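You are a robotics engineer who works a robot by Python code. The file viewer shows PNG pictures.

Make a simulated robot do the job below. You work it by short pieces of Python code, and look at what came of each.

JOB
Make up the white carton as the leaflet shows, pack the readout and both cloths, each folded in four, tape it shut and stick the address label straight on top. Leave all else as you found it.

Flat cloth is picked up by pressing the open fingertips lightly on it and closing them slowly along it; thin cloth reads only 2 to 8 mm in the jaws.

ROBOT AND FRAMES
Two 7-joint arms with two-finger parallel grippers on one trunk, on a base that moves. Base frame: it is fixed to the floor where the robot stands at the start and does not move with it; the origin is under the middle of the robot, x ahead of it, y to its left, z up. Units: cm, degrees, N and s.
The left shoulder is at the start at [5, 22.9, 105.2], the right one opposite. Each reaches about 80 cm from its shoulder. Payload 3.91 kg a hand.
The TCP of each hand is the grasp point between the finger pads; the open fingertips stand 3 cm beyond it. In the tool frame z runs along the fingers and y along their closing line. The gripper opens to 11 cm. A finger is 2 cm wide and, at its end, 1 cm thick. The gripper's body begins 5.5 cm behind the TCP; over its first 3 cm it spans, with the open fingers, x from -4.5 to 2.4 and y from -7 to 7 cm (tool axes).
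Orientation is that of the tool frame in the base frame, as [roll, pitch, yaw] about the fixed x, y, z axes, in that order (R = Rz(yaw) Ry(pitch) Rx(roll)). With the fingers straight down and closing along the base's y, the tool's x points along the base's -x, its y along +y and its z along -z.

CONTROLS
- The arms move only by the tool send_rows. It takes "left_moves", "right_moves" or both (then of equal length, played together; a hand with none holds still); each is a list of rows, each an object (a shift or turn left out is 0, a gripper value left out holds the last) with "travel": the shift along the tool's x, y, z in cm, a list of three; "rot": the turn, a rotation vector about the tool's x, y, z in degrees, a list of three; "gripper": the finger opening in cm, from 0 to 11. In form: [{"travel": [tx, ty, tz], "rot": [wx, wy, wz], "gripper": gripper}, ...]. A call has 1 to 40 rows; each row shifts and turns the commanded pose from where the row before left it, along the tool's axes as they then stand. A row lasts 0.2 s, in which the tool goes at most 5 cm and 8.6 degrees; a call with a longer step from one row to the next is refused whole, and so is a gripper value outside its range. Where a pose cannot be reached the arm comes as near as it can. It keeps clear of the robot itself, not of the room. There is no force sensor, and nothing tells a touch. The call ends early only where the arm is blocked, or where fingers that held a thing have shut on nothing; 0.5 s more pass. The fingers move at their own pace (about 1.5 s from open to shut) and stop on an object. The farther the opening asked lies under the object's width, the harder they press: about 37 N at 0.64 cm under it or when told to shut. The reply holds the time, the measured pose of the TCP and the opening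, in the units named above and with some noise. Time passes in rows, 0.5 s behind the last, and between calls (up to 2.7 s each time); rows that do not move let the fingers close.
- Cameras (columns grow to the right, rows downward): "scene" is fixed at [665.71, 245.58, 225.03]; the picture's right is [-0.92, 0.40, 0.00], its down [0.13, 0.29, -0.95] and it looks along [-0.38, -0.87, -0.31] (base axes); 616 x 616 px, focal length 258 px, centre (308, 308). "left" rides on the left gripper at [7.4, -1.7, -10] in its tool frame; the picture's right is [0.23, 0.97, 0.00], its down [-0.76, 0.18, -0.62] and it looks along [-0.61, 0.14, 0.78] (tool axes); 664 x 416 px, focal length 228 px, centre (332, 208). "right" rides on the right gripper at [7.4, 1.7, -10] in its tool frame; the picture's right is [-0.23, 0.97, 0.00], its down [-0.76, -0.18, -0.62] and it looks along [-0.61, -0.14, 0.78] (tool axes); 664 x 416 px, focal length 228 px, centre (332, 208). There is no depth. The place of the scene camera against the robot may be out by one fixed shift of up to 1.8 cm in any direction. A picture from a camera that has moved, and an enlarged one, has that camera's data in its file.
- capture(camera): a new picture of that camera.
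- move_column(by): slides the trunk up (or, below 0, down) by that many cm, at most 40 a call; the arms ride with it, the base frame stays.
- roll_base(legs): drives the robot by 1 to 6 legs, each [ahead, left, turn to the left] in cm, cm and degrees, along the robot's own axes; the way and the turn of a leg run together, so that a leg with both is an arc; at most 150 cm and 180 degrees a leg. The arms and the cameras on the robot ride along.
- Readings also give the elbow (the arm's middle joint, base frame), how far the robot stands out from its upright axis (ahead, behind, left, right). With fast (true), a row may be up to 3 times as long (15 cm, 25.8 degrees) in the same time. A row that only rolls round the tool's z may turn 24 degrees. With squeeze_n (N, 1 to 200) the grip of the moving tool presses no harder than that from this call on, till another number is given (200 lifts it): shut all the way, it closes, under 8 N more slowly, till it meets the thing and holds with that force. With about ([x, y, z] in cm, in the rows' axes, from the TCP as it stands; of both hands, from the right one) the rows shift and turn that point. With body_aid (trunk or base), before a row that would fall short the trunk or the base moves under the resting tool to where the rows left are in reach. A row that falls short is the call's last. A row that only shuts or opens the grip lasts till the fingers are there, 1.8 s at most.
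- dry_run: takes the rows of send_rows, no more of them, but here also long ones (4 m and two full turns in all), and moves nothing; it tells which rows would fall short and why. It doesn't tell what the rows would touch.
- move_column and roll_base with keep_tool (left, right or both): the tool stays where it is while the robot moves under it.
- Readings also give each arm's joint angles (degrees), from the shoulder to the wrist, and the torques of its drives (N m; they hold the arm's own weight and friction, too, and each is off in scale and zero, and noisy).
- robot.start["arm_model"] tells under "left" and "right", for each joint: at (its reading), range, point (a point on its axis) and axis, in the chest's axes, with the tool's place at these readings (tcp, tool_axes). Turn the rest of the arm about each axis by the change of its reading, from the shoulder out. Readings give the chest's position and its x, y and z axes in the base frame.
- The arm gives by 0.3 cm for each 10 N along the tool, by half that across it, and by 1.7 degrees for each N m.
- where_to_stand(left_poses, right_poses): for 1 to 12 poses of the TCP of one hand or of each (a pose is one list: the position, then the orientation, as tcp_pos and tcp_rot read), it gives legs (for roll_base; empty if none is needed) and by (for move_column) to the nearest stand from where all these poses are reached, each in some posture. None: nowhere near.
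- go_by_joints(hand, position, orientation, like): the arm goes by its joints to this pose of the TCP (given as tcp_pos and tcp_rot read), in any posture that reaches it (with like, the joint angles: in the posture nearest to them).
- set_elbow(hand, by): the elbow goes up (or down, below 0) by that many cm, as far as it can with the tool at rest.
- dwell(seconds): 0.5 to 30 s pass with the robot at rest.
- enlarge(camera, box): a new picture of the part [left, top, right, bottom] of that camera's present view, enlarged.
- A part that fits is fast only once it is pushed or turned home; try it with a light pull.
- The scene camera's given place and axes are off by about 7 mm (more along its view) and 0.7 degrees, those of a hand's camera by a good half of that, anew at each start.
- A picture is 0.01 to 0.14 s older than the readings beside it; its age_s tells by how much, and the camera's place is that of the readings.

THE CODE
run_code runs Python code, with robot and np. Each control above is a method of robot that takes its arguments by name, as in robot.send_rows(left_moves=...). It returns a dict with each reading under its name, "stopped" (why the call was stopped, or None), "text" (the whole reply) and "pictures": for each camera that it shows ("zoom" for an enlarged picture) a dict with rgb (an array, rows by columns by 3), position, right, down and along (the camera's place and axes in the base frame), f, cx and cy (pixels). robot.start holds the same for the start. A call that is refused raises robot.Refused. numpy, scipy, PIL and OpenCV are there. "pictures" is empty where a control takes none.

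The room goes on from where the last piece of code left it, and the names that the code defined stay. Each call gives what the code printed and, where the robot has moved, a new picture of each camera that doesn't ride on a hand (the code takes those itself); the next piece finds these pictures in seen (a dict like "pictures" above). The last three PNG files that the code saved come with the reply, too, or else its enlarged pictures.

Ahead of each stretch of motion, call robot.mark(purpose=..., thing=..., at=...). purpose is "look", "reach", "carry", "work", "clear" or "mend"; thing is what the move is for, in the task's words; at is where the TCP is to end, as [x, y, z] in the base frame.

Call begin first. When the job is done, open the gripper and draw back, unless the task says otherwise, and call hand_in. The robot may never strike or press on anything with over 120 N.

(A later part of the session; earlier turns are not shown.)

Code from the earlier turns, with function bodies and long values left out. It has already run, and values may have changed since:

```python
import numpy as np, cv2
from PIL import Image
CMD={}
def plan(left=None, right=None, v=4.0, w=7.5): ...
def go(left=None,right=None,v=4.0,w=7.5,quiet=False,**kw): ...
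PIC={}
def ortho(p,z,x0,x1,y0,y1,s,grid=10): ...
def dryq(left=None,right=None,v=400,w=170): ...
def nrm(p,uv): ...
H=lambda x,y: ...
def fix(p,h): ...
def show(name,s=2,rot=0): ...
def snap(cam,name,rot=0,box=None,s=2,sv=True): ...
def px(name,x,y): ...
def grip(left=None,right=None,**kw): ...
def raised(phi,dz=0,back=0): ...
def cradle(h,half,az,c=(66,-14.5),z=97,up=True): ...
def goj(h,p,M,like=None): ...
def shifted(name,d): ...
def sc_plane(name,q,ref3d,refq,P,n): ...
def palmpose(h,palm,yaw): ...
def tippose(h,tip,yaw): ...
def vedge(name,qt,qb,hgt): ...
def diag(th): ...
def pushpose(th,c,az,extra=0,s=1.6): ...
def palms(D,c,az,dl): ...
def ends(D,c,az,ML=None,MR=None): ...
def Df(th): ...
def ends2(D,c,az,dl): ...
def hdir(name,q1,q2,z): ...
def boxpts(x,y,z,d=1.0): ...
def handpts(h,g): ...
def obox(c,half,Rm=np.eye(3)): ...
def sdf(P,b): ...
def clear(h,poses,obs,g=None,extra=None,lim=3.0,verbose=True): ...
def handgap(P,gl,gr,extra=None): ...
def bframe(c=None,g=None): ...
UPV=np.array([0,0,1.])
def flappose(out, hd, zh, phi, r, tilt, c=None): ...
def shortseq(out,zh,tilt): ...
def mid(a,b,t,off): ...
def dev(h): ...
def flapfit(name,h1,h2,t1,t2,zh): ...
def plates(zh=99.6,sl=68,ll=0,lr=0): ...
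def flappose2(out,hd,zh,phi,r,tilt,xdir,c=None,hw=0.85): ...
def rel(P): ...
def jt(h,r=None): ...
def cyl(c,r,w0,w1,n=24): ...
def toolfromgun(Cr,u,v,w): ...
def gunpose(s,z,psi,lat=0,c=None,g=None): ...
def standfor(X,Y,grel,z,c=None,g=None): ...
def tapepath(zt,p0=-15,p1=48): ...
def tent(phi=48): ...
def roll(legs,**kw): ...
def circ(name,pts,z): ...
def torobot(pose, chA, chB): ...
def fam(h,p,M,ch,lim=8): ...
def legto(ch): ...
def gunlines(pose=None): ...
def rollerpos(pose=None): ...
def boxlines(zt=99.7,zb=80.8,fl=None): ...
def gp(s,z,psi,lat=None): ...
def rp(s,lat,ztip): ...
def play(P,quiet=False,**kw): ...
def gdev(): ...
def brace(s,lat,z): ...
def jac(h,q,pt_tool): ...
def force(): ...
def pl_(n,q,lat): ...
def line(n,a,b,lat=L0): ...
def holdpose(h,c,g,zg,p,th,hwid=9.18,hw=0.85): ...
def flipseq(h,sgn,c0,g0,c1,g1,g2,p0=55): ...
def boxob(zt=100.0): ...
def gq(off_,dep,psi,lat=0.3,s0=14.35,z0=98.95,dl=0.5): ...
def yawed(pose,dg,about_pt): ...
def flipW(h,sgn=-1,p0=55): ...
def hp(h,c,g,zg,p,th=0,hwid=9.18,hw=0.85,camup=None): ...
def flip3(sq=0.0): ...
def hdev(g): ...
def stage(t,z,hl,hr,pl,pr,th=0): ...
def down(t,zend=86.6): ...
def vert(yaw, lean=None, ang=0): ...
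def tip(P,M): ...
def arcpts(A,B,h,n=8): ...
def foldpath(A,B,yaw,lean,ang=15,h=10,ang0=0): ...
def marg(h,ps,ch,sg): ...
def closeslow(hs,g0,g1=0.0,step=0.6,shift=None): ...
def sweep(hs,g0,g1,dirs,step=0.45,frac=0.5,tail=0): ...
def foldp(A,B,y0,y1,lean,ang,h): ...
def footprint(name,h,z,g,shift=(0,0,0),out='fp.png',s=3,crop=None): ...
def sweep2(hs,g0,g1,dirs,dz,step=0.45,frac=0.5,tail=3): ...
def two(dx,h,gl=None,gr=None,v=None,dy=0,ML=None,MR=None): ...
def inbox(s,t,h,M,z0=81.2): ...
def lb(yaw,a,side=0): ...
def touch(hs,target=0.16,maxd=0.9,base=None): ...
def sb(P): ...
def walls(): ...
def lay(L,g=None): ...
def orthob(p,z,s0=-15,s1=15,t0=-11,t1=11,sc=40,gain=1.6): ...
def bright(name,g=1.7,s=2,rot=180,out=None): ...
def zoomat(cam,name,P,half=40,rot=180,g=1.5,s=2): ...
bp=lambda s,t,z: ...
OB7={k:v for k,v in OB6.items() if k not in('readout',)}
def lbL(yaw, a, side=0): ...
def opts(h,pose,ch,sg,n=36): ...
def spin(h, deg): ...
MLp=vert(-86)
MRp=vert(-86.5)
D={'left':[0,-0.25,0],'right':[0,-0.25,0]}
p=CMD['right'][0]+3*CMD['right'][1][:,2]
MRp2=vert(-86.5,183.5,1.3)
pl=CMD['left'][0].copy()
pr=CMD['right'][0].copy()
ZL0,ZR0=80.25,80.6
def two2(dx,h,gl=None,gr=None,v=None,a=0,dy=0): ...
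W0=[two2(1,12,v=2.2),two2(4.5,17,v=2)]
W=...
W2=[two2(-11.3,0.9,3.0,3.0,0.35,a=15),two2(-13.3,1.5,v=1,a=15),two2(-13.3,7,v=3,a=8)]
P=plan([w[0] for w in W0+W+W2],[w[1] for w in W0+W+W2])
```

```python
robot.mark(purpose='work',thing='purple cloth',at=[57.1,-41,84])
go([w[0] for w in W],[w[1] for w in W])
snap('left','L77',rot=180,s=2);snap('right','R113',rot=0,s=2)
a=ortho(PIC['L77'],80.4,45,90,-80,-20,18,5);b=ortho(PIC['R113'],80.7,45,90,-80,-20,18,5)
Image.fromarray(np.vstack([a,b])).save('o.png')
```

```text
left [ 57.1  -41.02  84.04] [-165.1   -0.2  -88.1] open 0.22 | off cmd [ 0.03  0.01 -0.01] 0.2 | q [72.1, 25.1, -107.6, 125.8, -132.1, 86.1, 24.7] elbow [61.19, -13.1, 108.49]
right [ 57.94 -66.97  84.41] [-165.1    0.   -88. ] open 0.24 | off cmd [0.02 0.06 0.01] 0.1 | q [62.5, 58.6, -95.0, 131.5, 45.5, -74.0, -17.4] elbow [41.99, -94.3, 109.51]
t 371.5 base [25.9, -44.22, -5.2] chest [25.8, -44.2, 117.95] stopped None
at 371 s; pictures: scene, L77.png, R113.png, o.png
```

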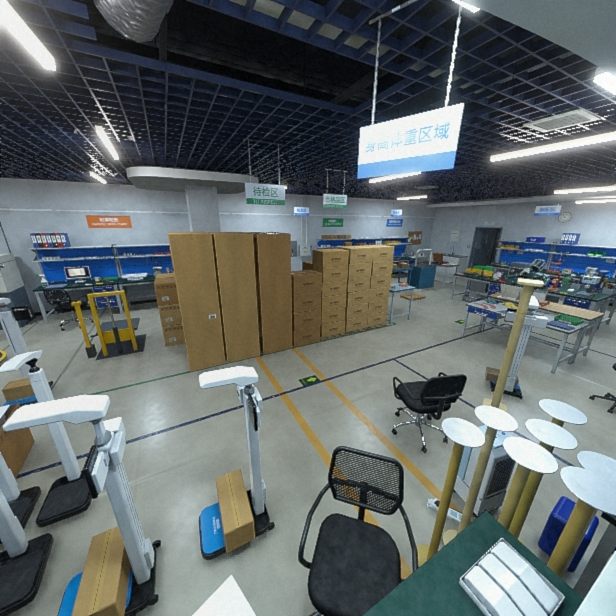

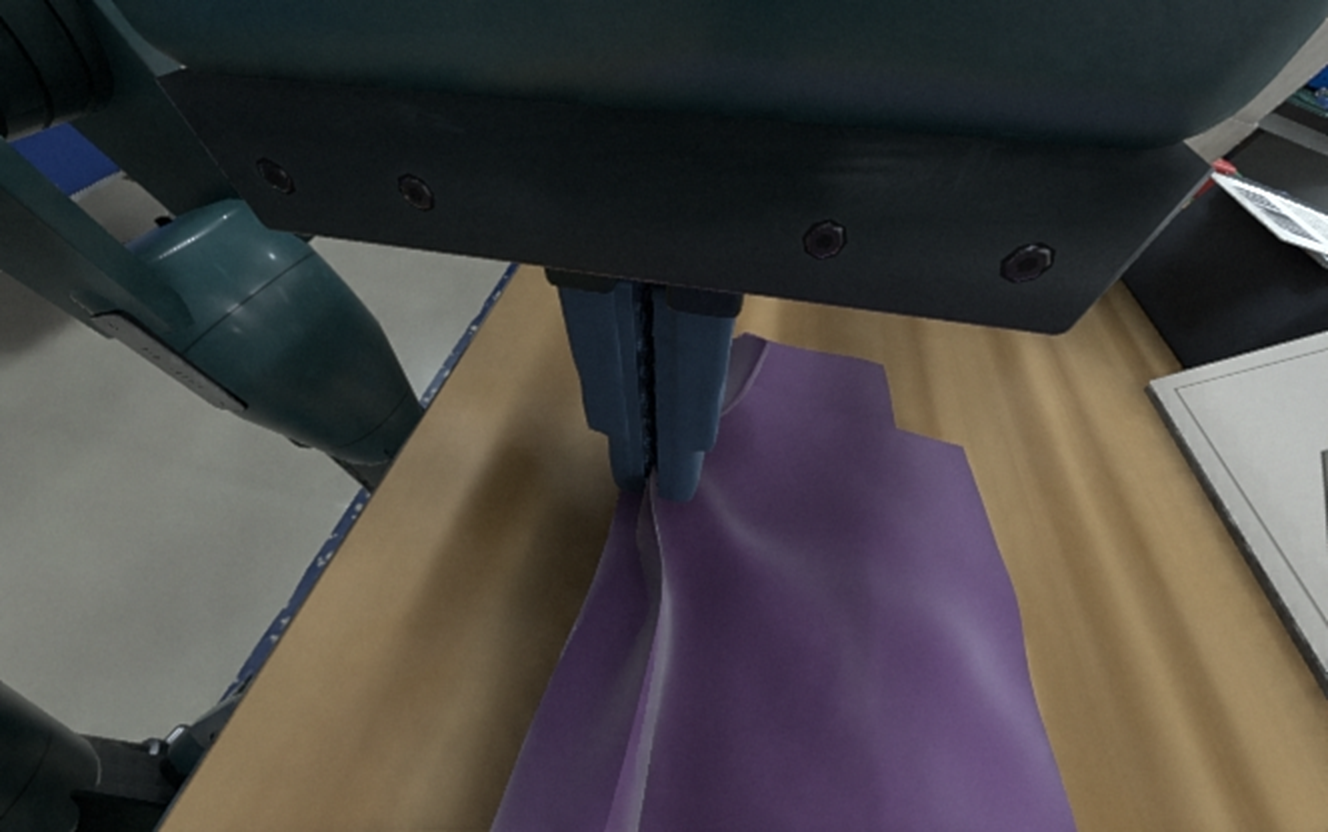

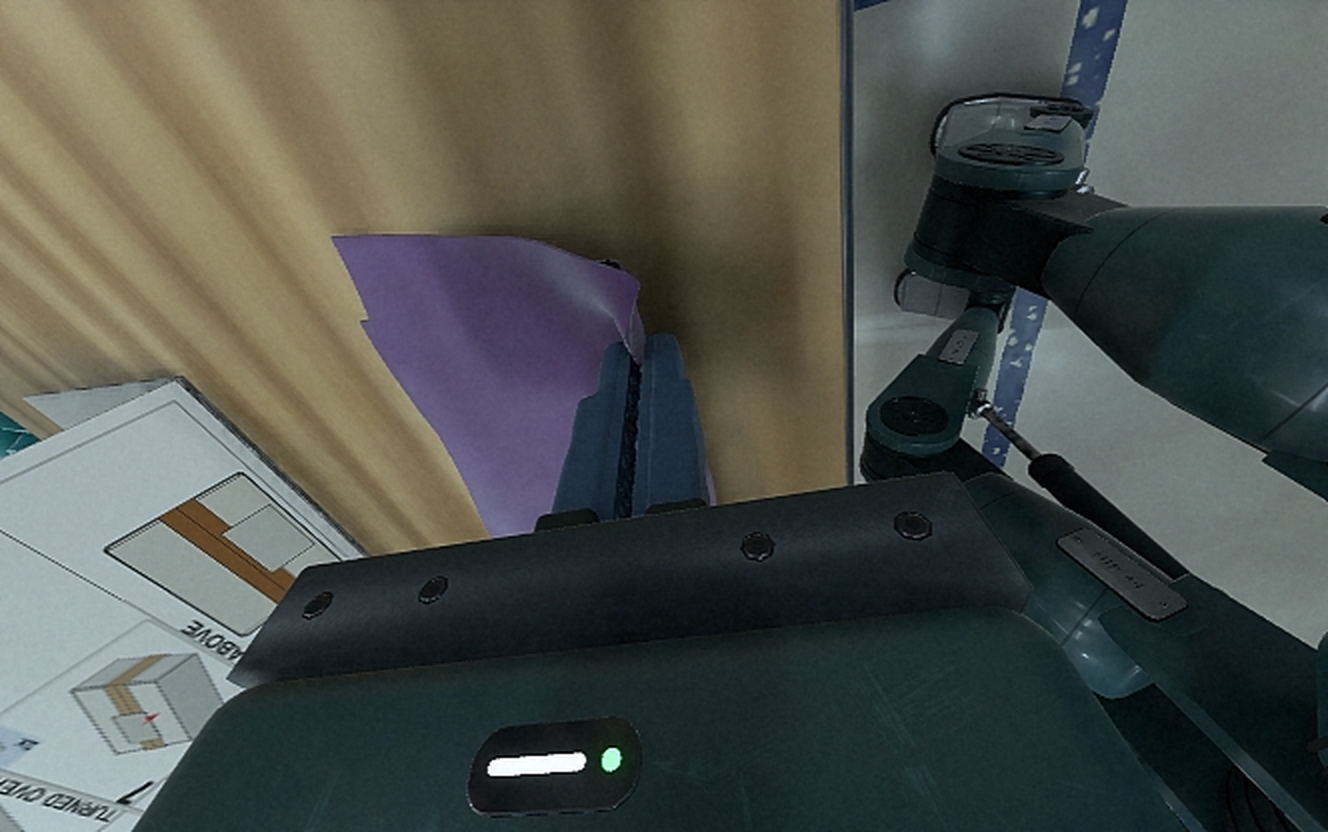

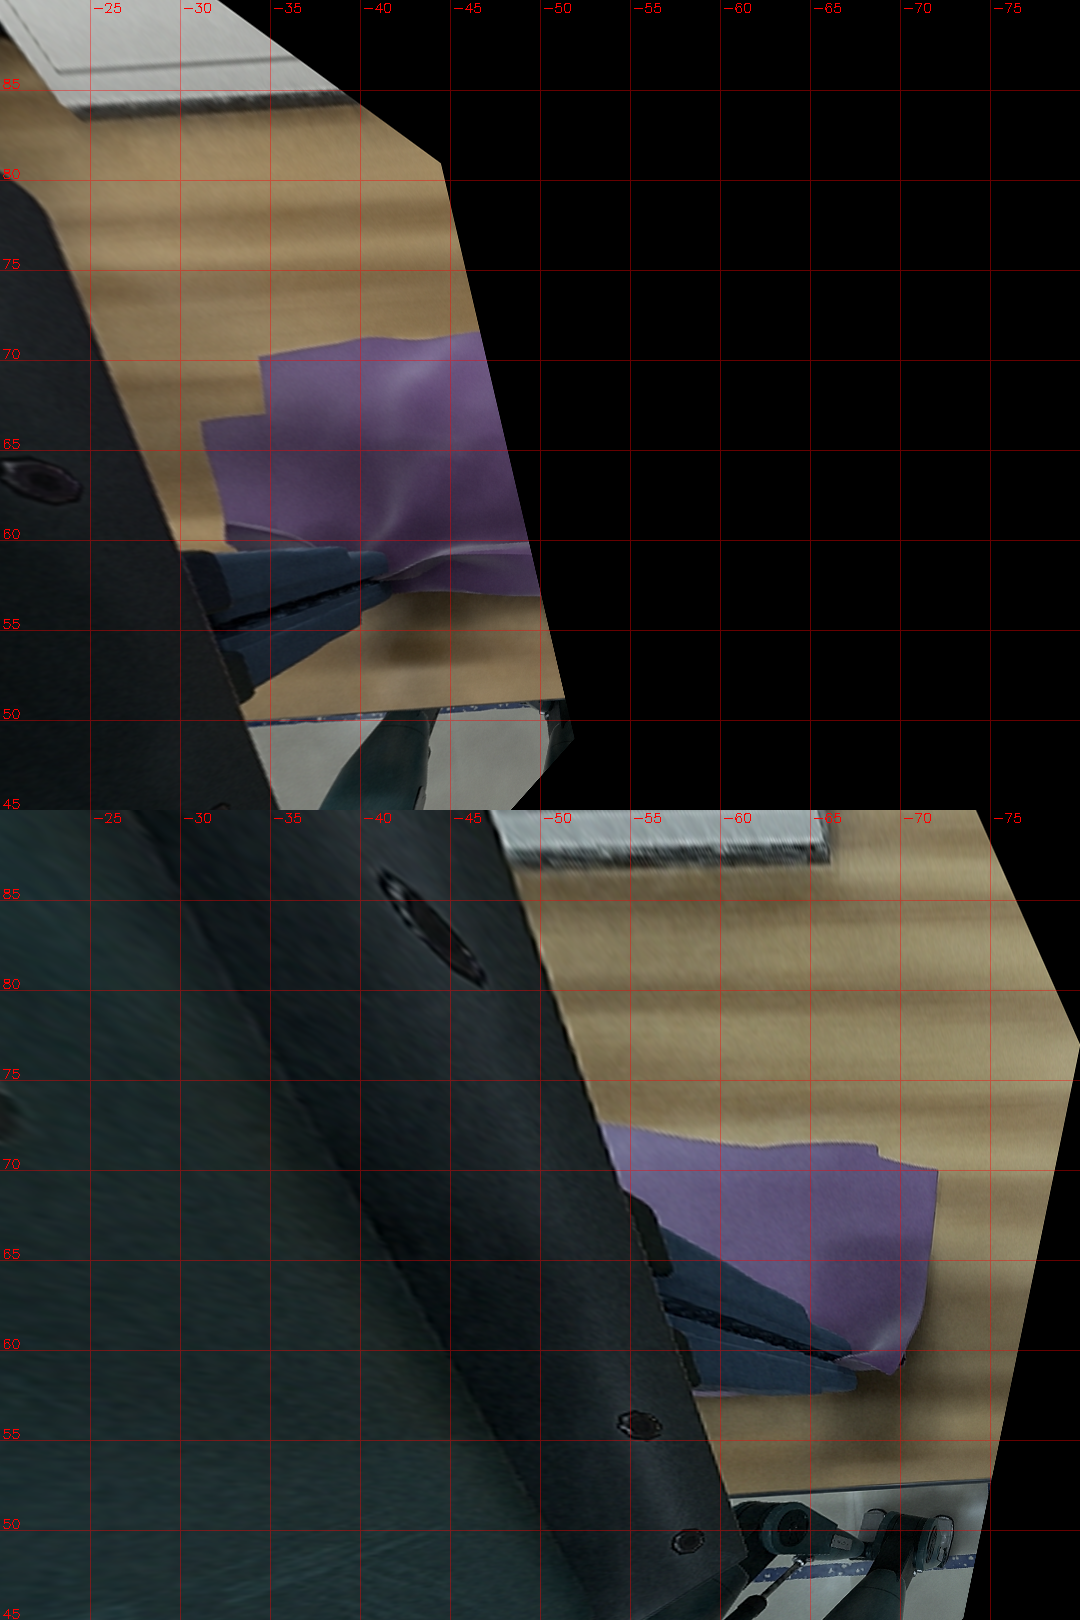

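```python
zoomat('left','Za',[64.5,-35,80.5],half=90,rot=180,g=1.9);zoomat('right','Zb',[65,-69,80.7],half=100,rot=0,g=1.7)
zoomat('left','Zc',[60,-45,81],half=160,rot=180,g=1.9)
```

```text
at 371 s; pictures: Za.png, Zb.png, Zc.png
```

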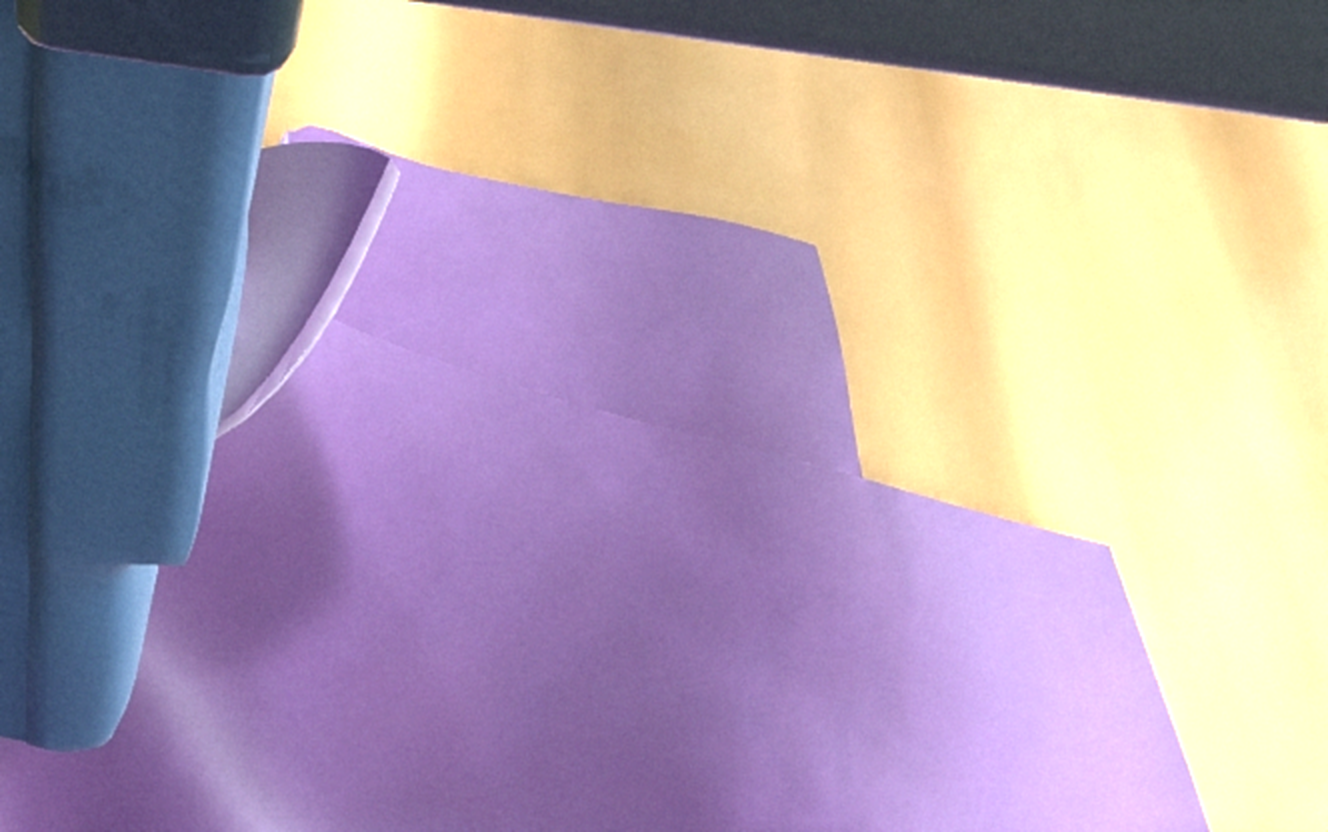

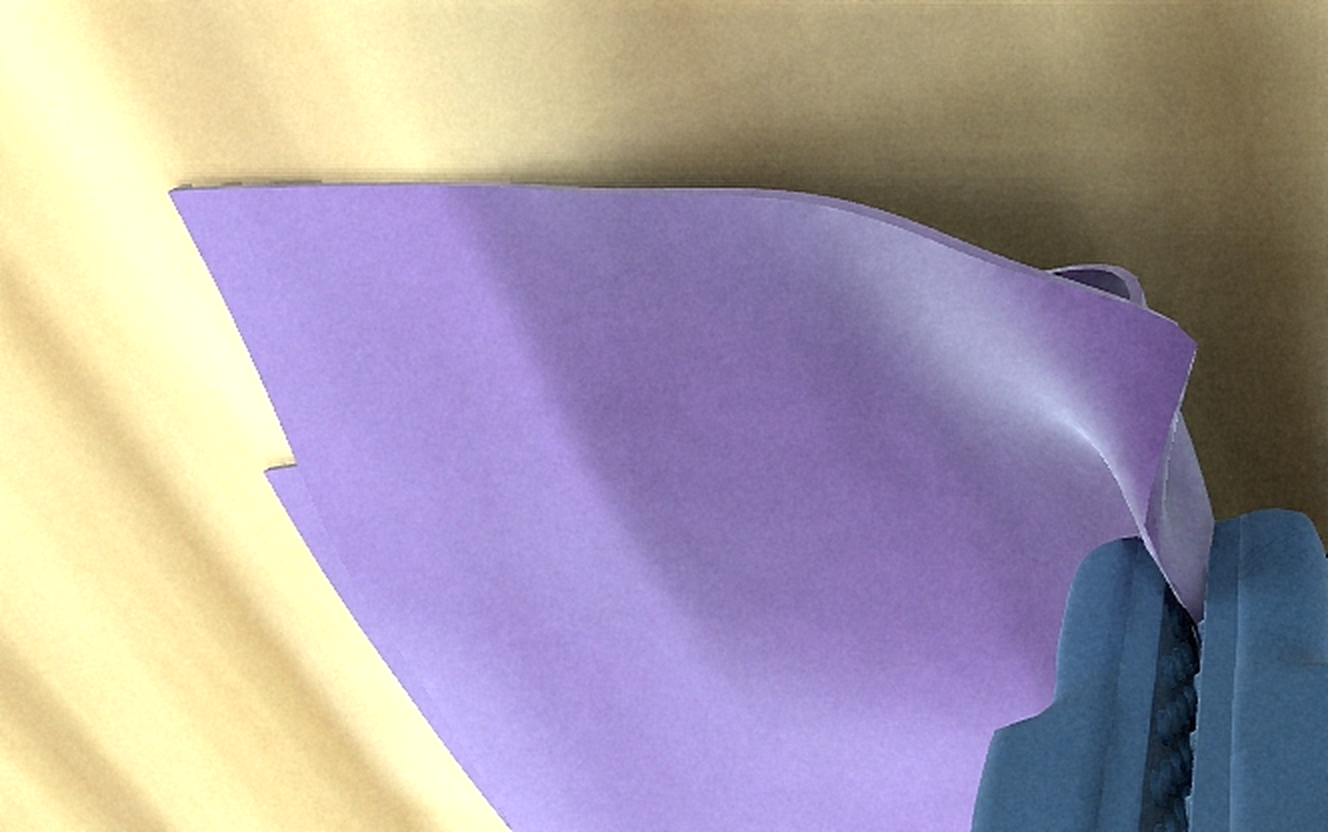

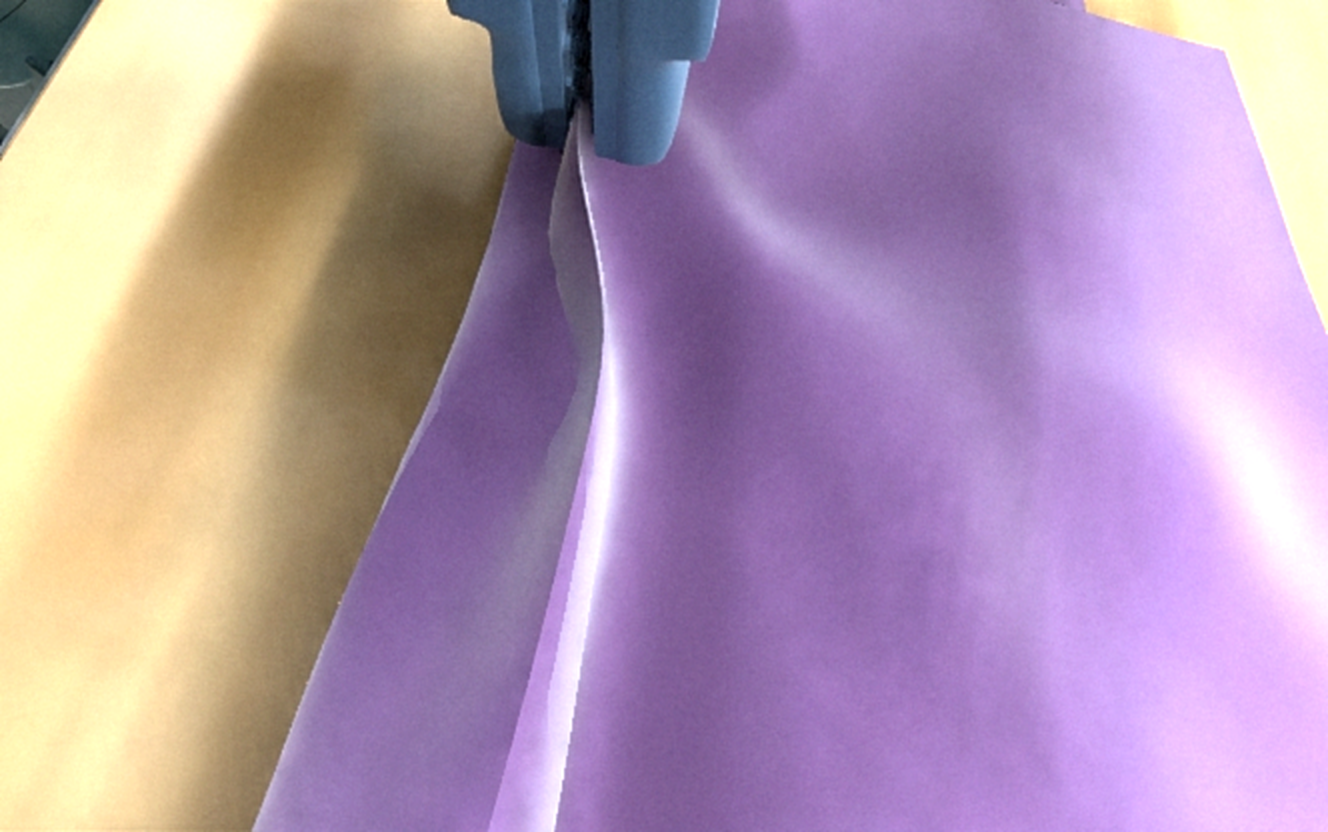

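```python
def twoP(xl,yl,xr,yr,h,a,g=None,v=None):
    hd=np.degrees(np.arctan2(yr-yl,xr-xl))
    return (tip([xl,yl,ZL0+h],vert(hd,hd-90,a))+(g,v),tip([xr,yr,ZR0+h],vert(hd,hd-90,a))+(g,v))
w=twoP(54.8,-38.3,57.3,-64.3,0.9,10,v=0.8)
dryq([w[0]],[w[1]]);P=plan([w[0]],[w[1]]);clear('left',P['left'],OB7,g=0.3)
robot.mark(purpose='mend',thing='purple cloth',at=list(w[0][0].round(1)))
go([w[0]],[w[1]])
def both(nl,nr,x0=45,x1=85):
    snap('left',nl,rot=180,s=2);snap('right',nr,rot=0,s=2)
    a=ortho(PIC[nl],80.4,x0,x1,-80,-20,20,5);b=ortho(PIC[nr],80.7,x0,x1,-80,-20,20,5)
    Image.fromarray(np.clip(np.vstack([a,b])*1.25,0,255).astype(np.uint8)).save('o.png')
both('L78','R114')
```

```text
DRY: every row is in reach
left clearance {('finger', 'table'): (0.1, 1)} of 5
left [ 54.29 -38.32  84.11] [-170.1    0.   -84.6] open 0.22 | off cmd [0.01 0.03 0.01] 0.1 | q [70.5, 30.2, -107.4, 131.0, -129.6, 86.2, 27.5] elbow [60.1, -10.49, 108.1]
right [ 56.84 -64.28  84.45] [-169.9    0.   -84.4] open 0.24 | off cmd [ 0.06  0.07 -0.  ] 0.1 | q [63.2, 53.1, -94.8, 130.7, 50.7, -77.8, -18.6] elbow [44.3, -92.7, 108.69]
t 372.9 base [25.9, -44.22, -5.2] chest [25.8, -44.21, 117.95] stopped None
at 373 s; pictures: scene, L78.png, R114.png, o.png
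```

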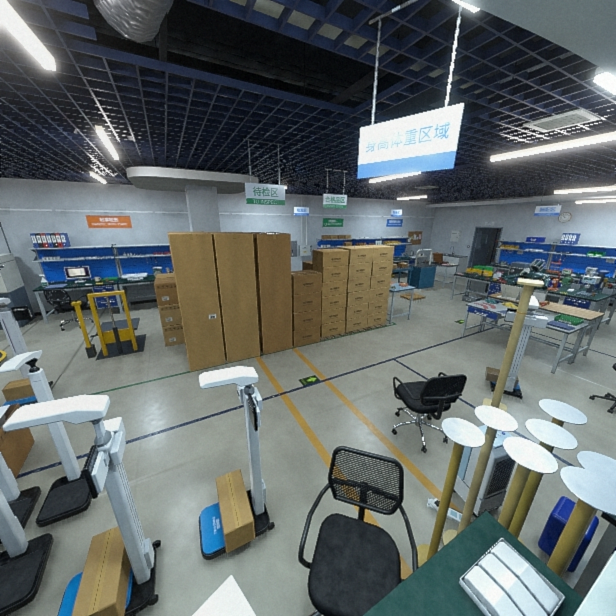

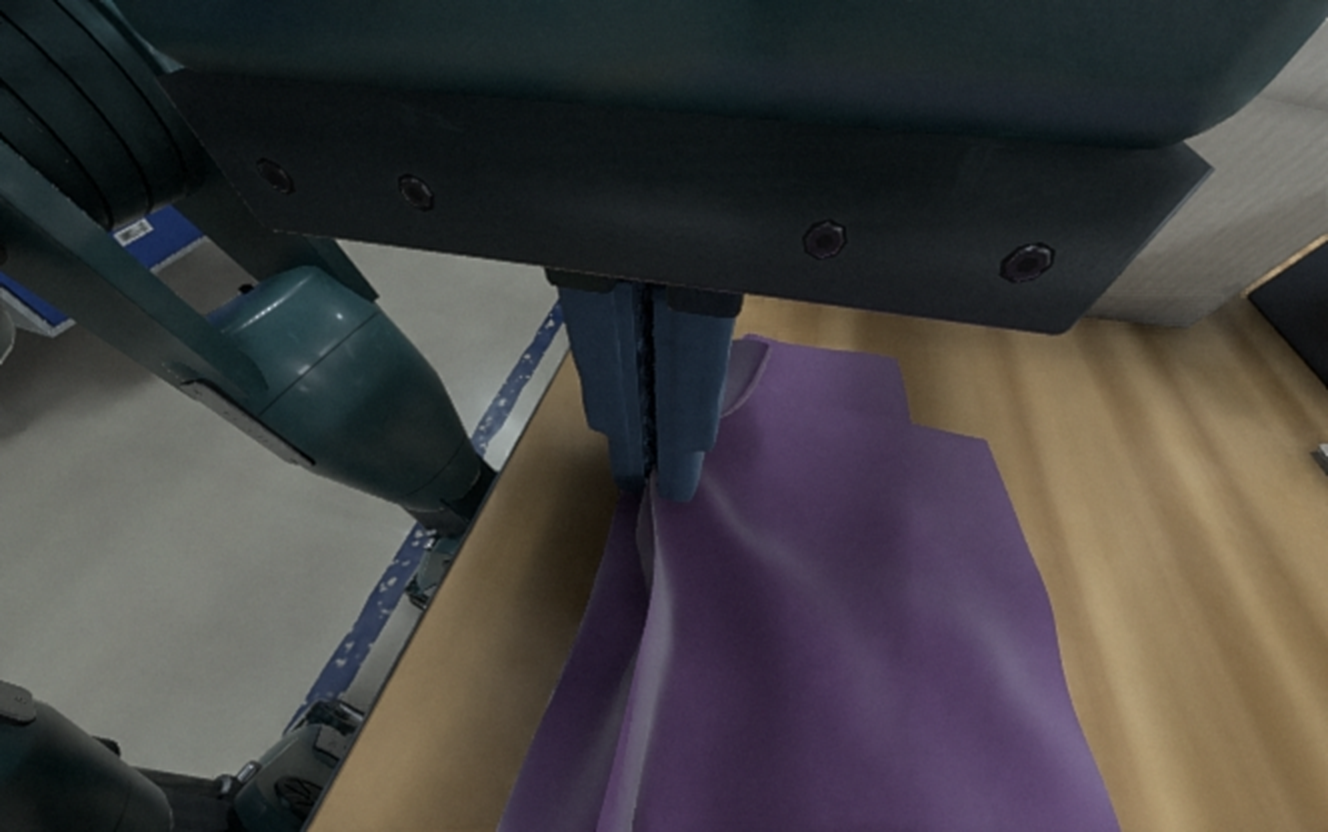

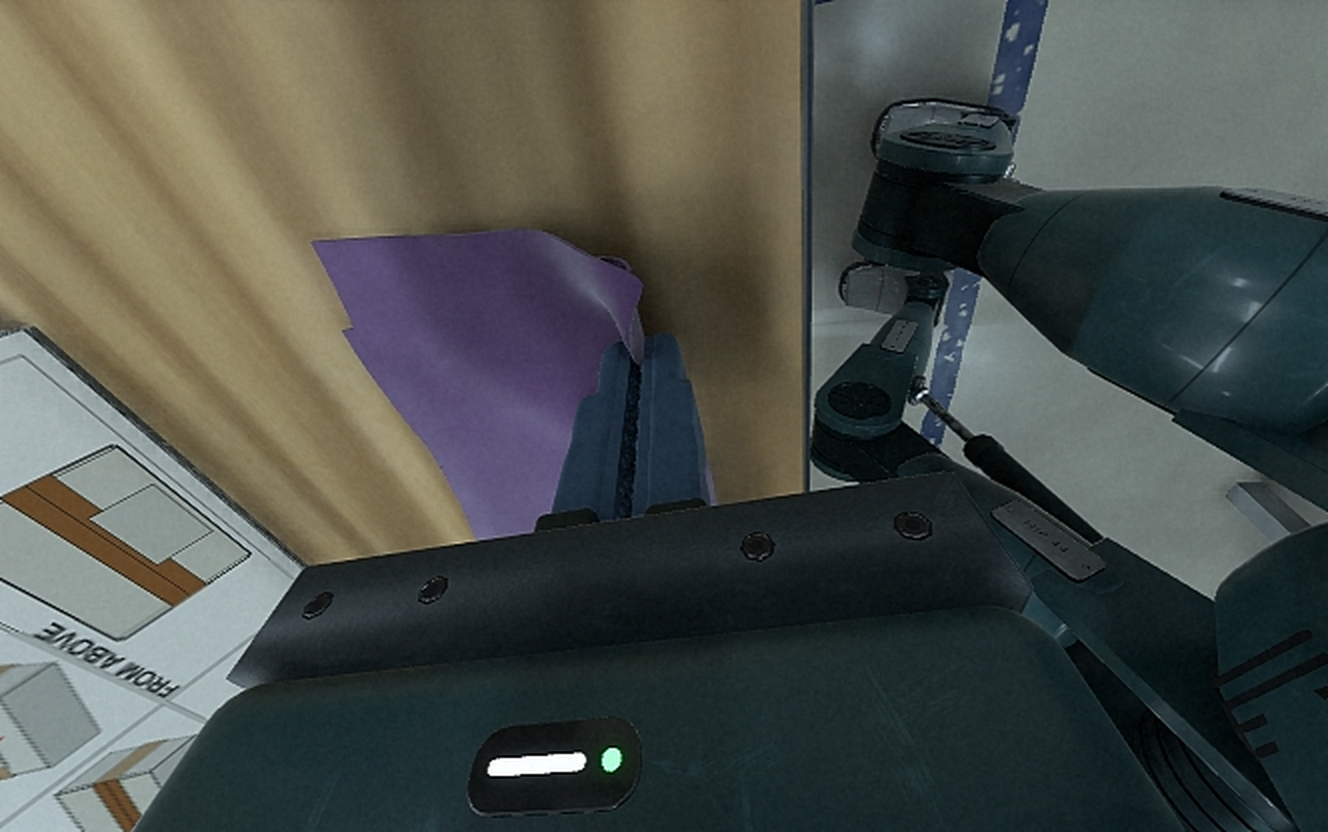

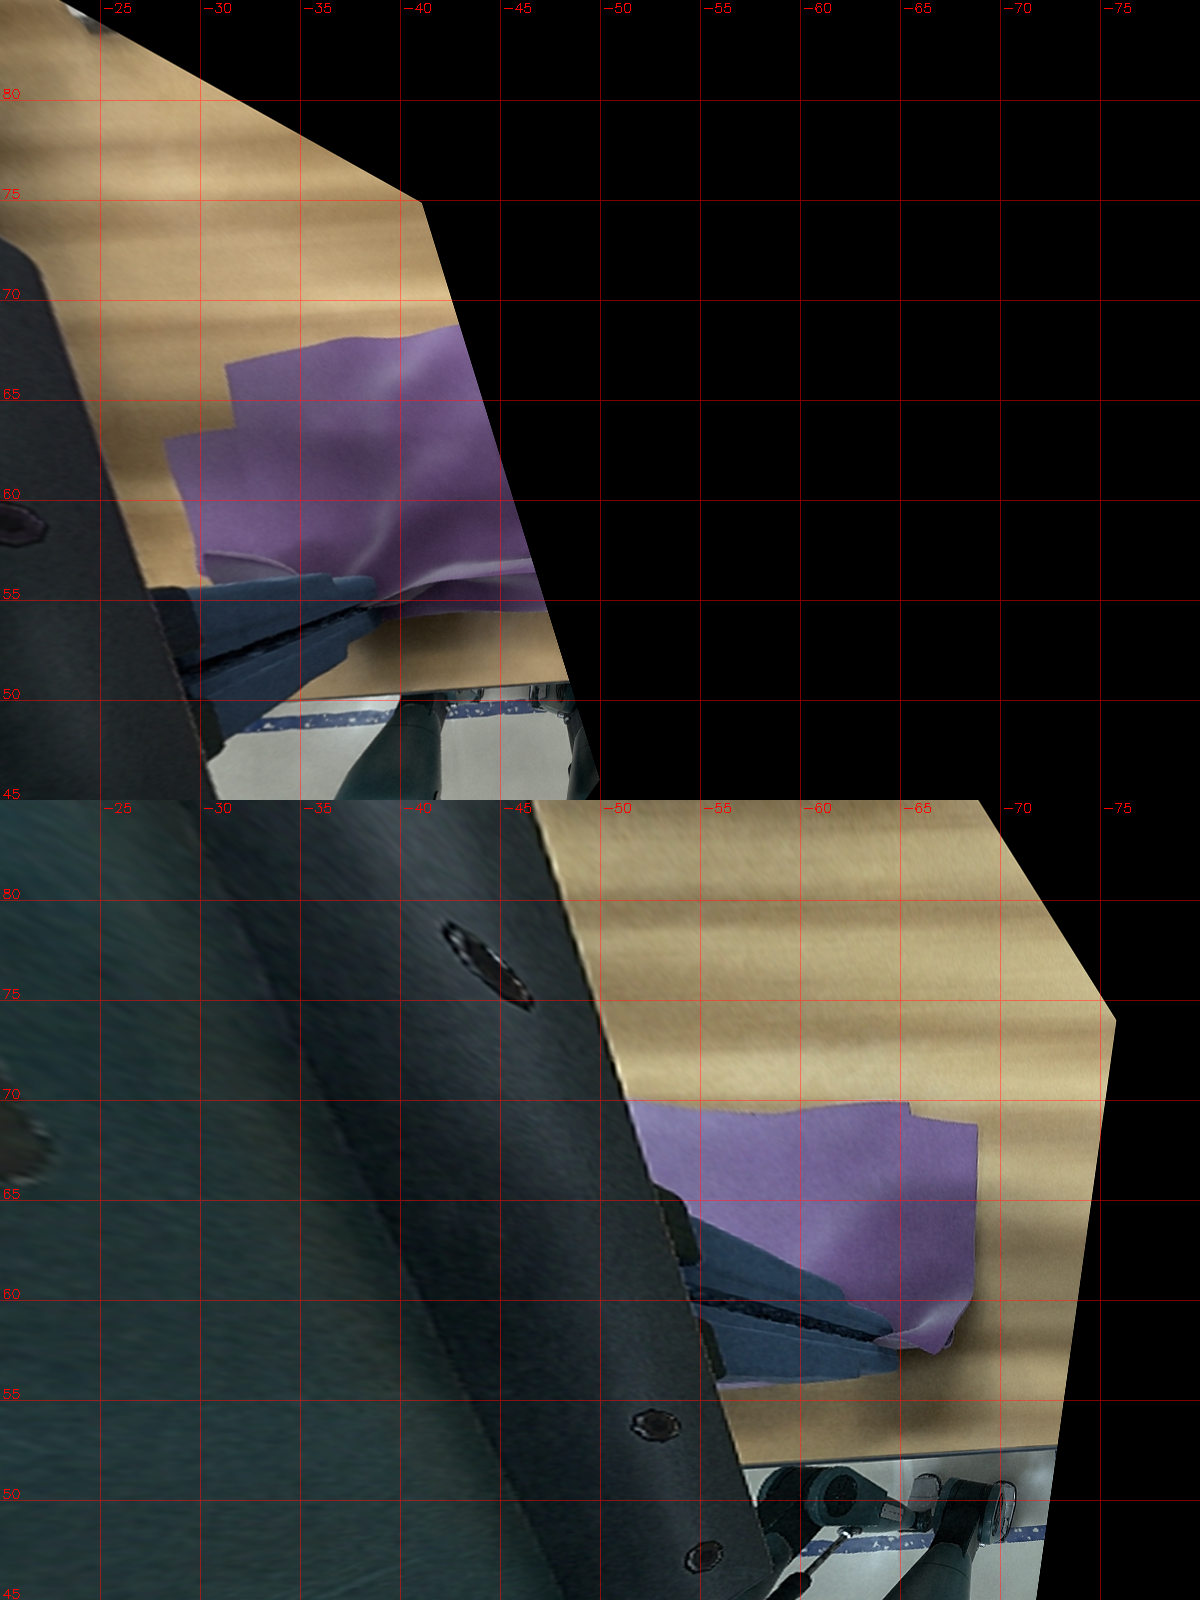

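```python
W=[twoP(60,-39.3,62,-65.7,9,5,v=2.5),twoP(70,-40.6,71.5,-67.3,18.5,0,v=3)]
dryq([w[0] for w in W],[w[1] for w in W])
robot.mark(purpose='mend',thing='purple cloth',at=list(W[-1][0][0].round(1)))
go([w[0] for w in W],[w[1] for w in W])
snap('left','L79',rot=180,s=2);snap('right','R115',rot=0,s=2);snap('right','Zb',box=[265,50,375,190],s=2)
```

```text
DRY: every row is in reach
left [ 70.06 -40.63 101.83] [-179.9    0.   -86.6] open 0.22 | off cmd [ 0.06 -0.03  0.08] 0.2 | q [90.8, 28.2, -85.8, 101.6, -88.5, 94.3, -7.8] elbow [62.3, -11.71, 118.5]
right [ 71.48 -67.18 102.17] [-179.8    0.2  -86.6] open 0.24 | off cmd [-0.02  0.12  0.07] 0.3 | q [86.7, 42.0, -79.8, 98.4, 88.7, -97.9, -42.7] elbow [51.11, -88.99, 116.9]
t 375.1 base [25.9, -44.22, -5.2] chest [25.79, -44.23, 117.96] stopped None
at 376 s; pictures: scene, L79.png, R115.png, Zb.png
```

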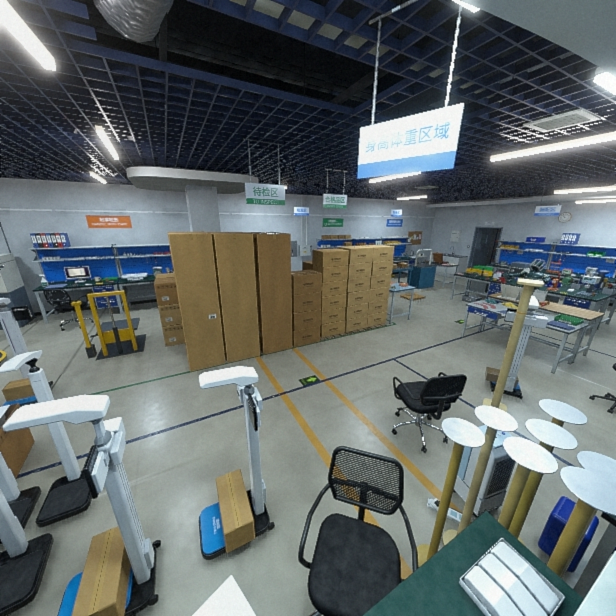

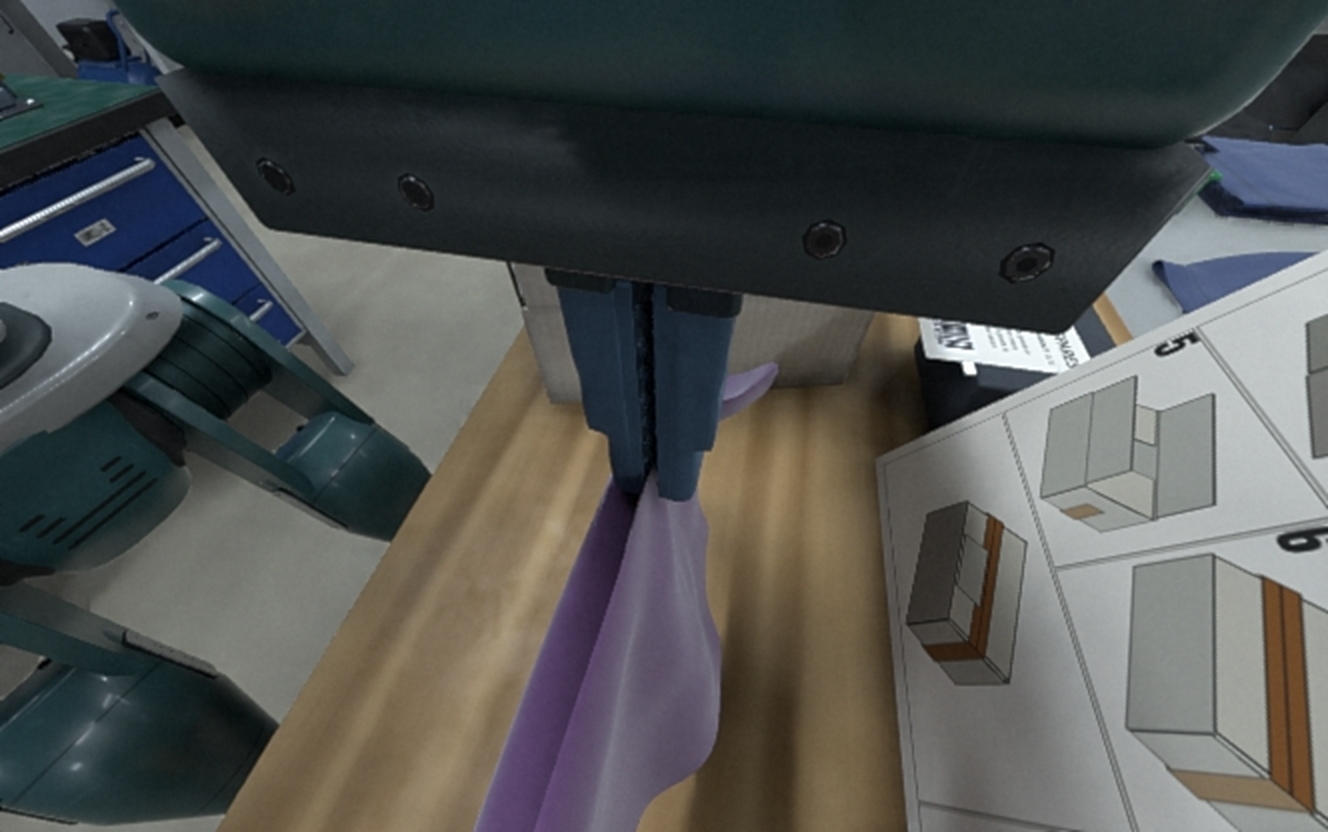

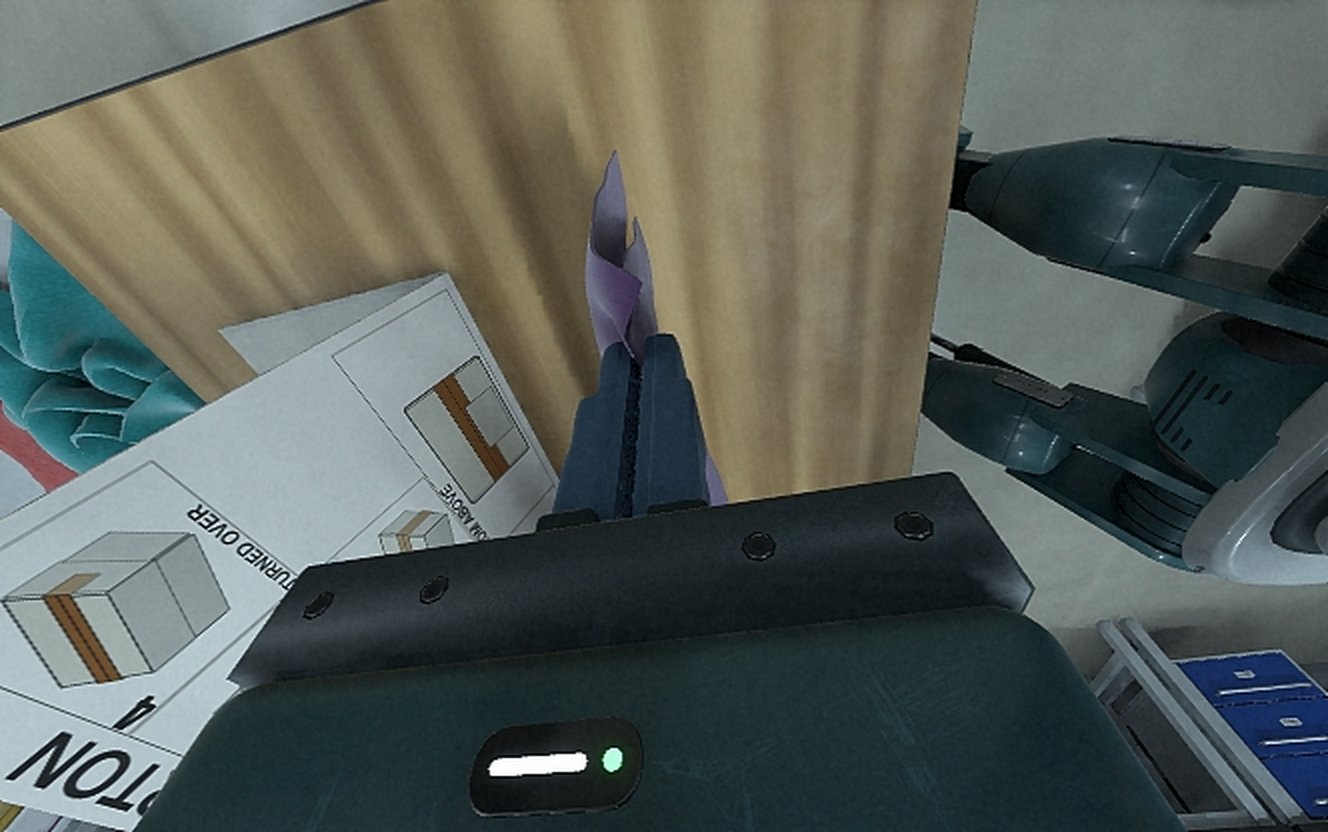

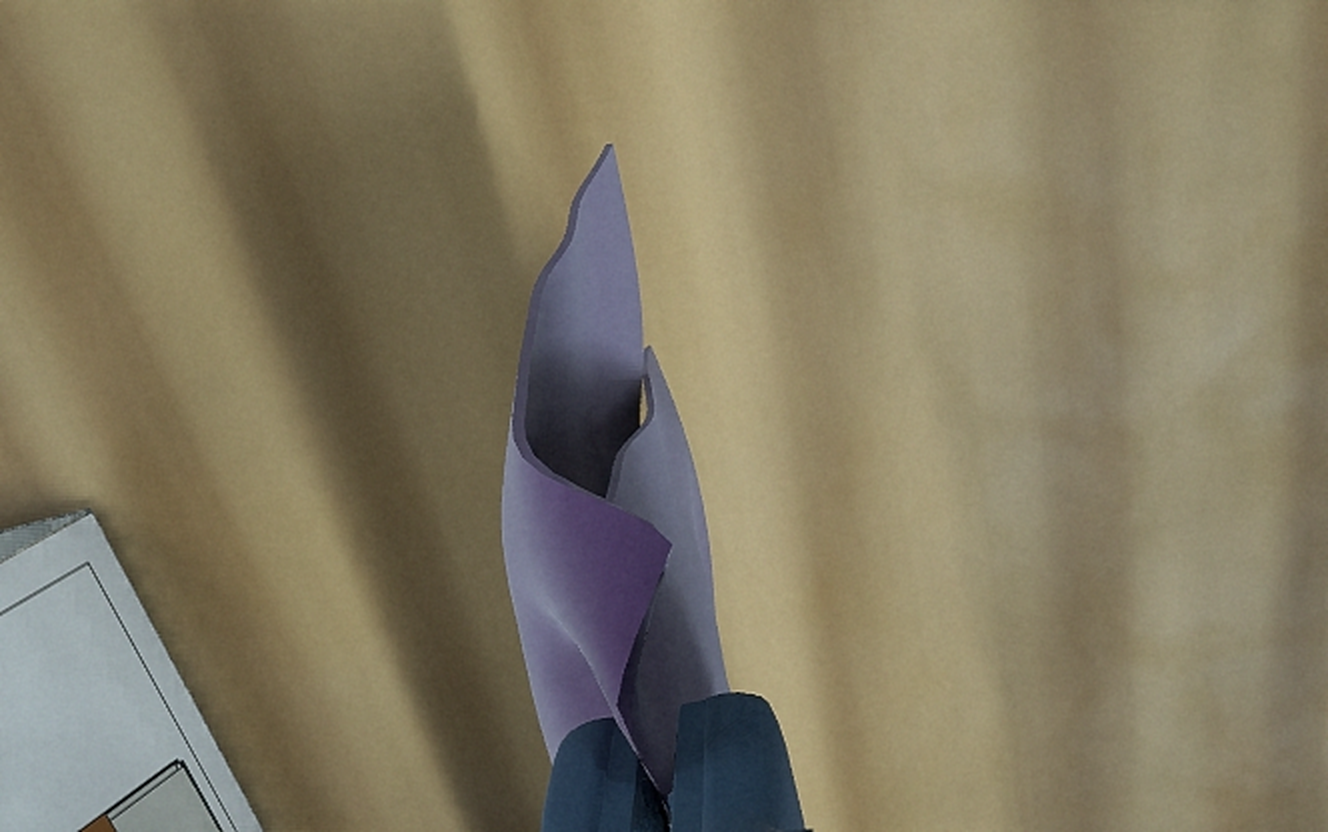

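```python
def twoQ(x,h,a,g=None,v=None,y=-42.0): return twoP(x,y,x+1.2,y-26.4,h,a,g,v)
W=[twoQ(76.5,15.5,0,v=2,y=-42.5),twoQ(75,13.2,0,v=1.3,y=-42.5),twoQ(69,9.5,4,v=2.2),twoQ(63,4,10,v=2.2),twoQ(61,1.8,14,v=1.5),twoQ(60,0.9,14,v=1.0)]
W2=[twoQ(58.7,0.9,14,3.0,0.35),twoQ(56.2,1.3,14,None,1),twoQ(57,6,8,None,3)]
dryq([w[0] for w in W+W2],[w[1] for w in W+W2])
P=plan([w[0] for w in W+W2],[w[1] for w in W+W2]);clear('left',P['left'],OB7,g=0.3);clear('right',P['right'],OB7,g=0.3)
robot.mark(purpose='work',thing='purple cloth',at=list(W[-1][0][0].round(1)))
go([w[0] for w in W],[w[1] for w in W])
both('L80','R116')
```

```text
DRY: every row is in reach
left clearance {('finger', 'table'): (-0.3, 20)} of 29
right clearance {('finger', 'table'): (0.1, 23)} of 29
left [ 59.32 -42.04  84.02] [-165.9   -0.3  -87.4] open 0.22 | off cmd [ 0.05 -0.01 -0.04] 0.3 | q [73.0, 24.2, -105.9, 121.0, -129.0, 84.0, 21.5] elbow [61.5, -13.59, 108.9]
right [ 60.5  -68.4   84.42] [-165.8    0.2  -87.3] open 0.24 | off cmd [0.03 0.03 0.01] 0.3 | q [63.5, 59.0, -92.9, 126.3, 50.3, -71.6, -24.0] elbow [42.01, -94.41, 109.99]
t 381.5 base [25.9, -44.22, -5.2] chest [25.8, -44.23, 117.91] stopped None
at 381 s; pictures: scene, L80.png, R116.png, o.png
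```

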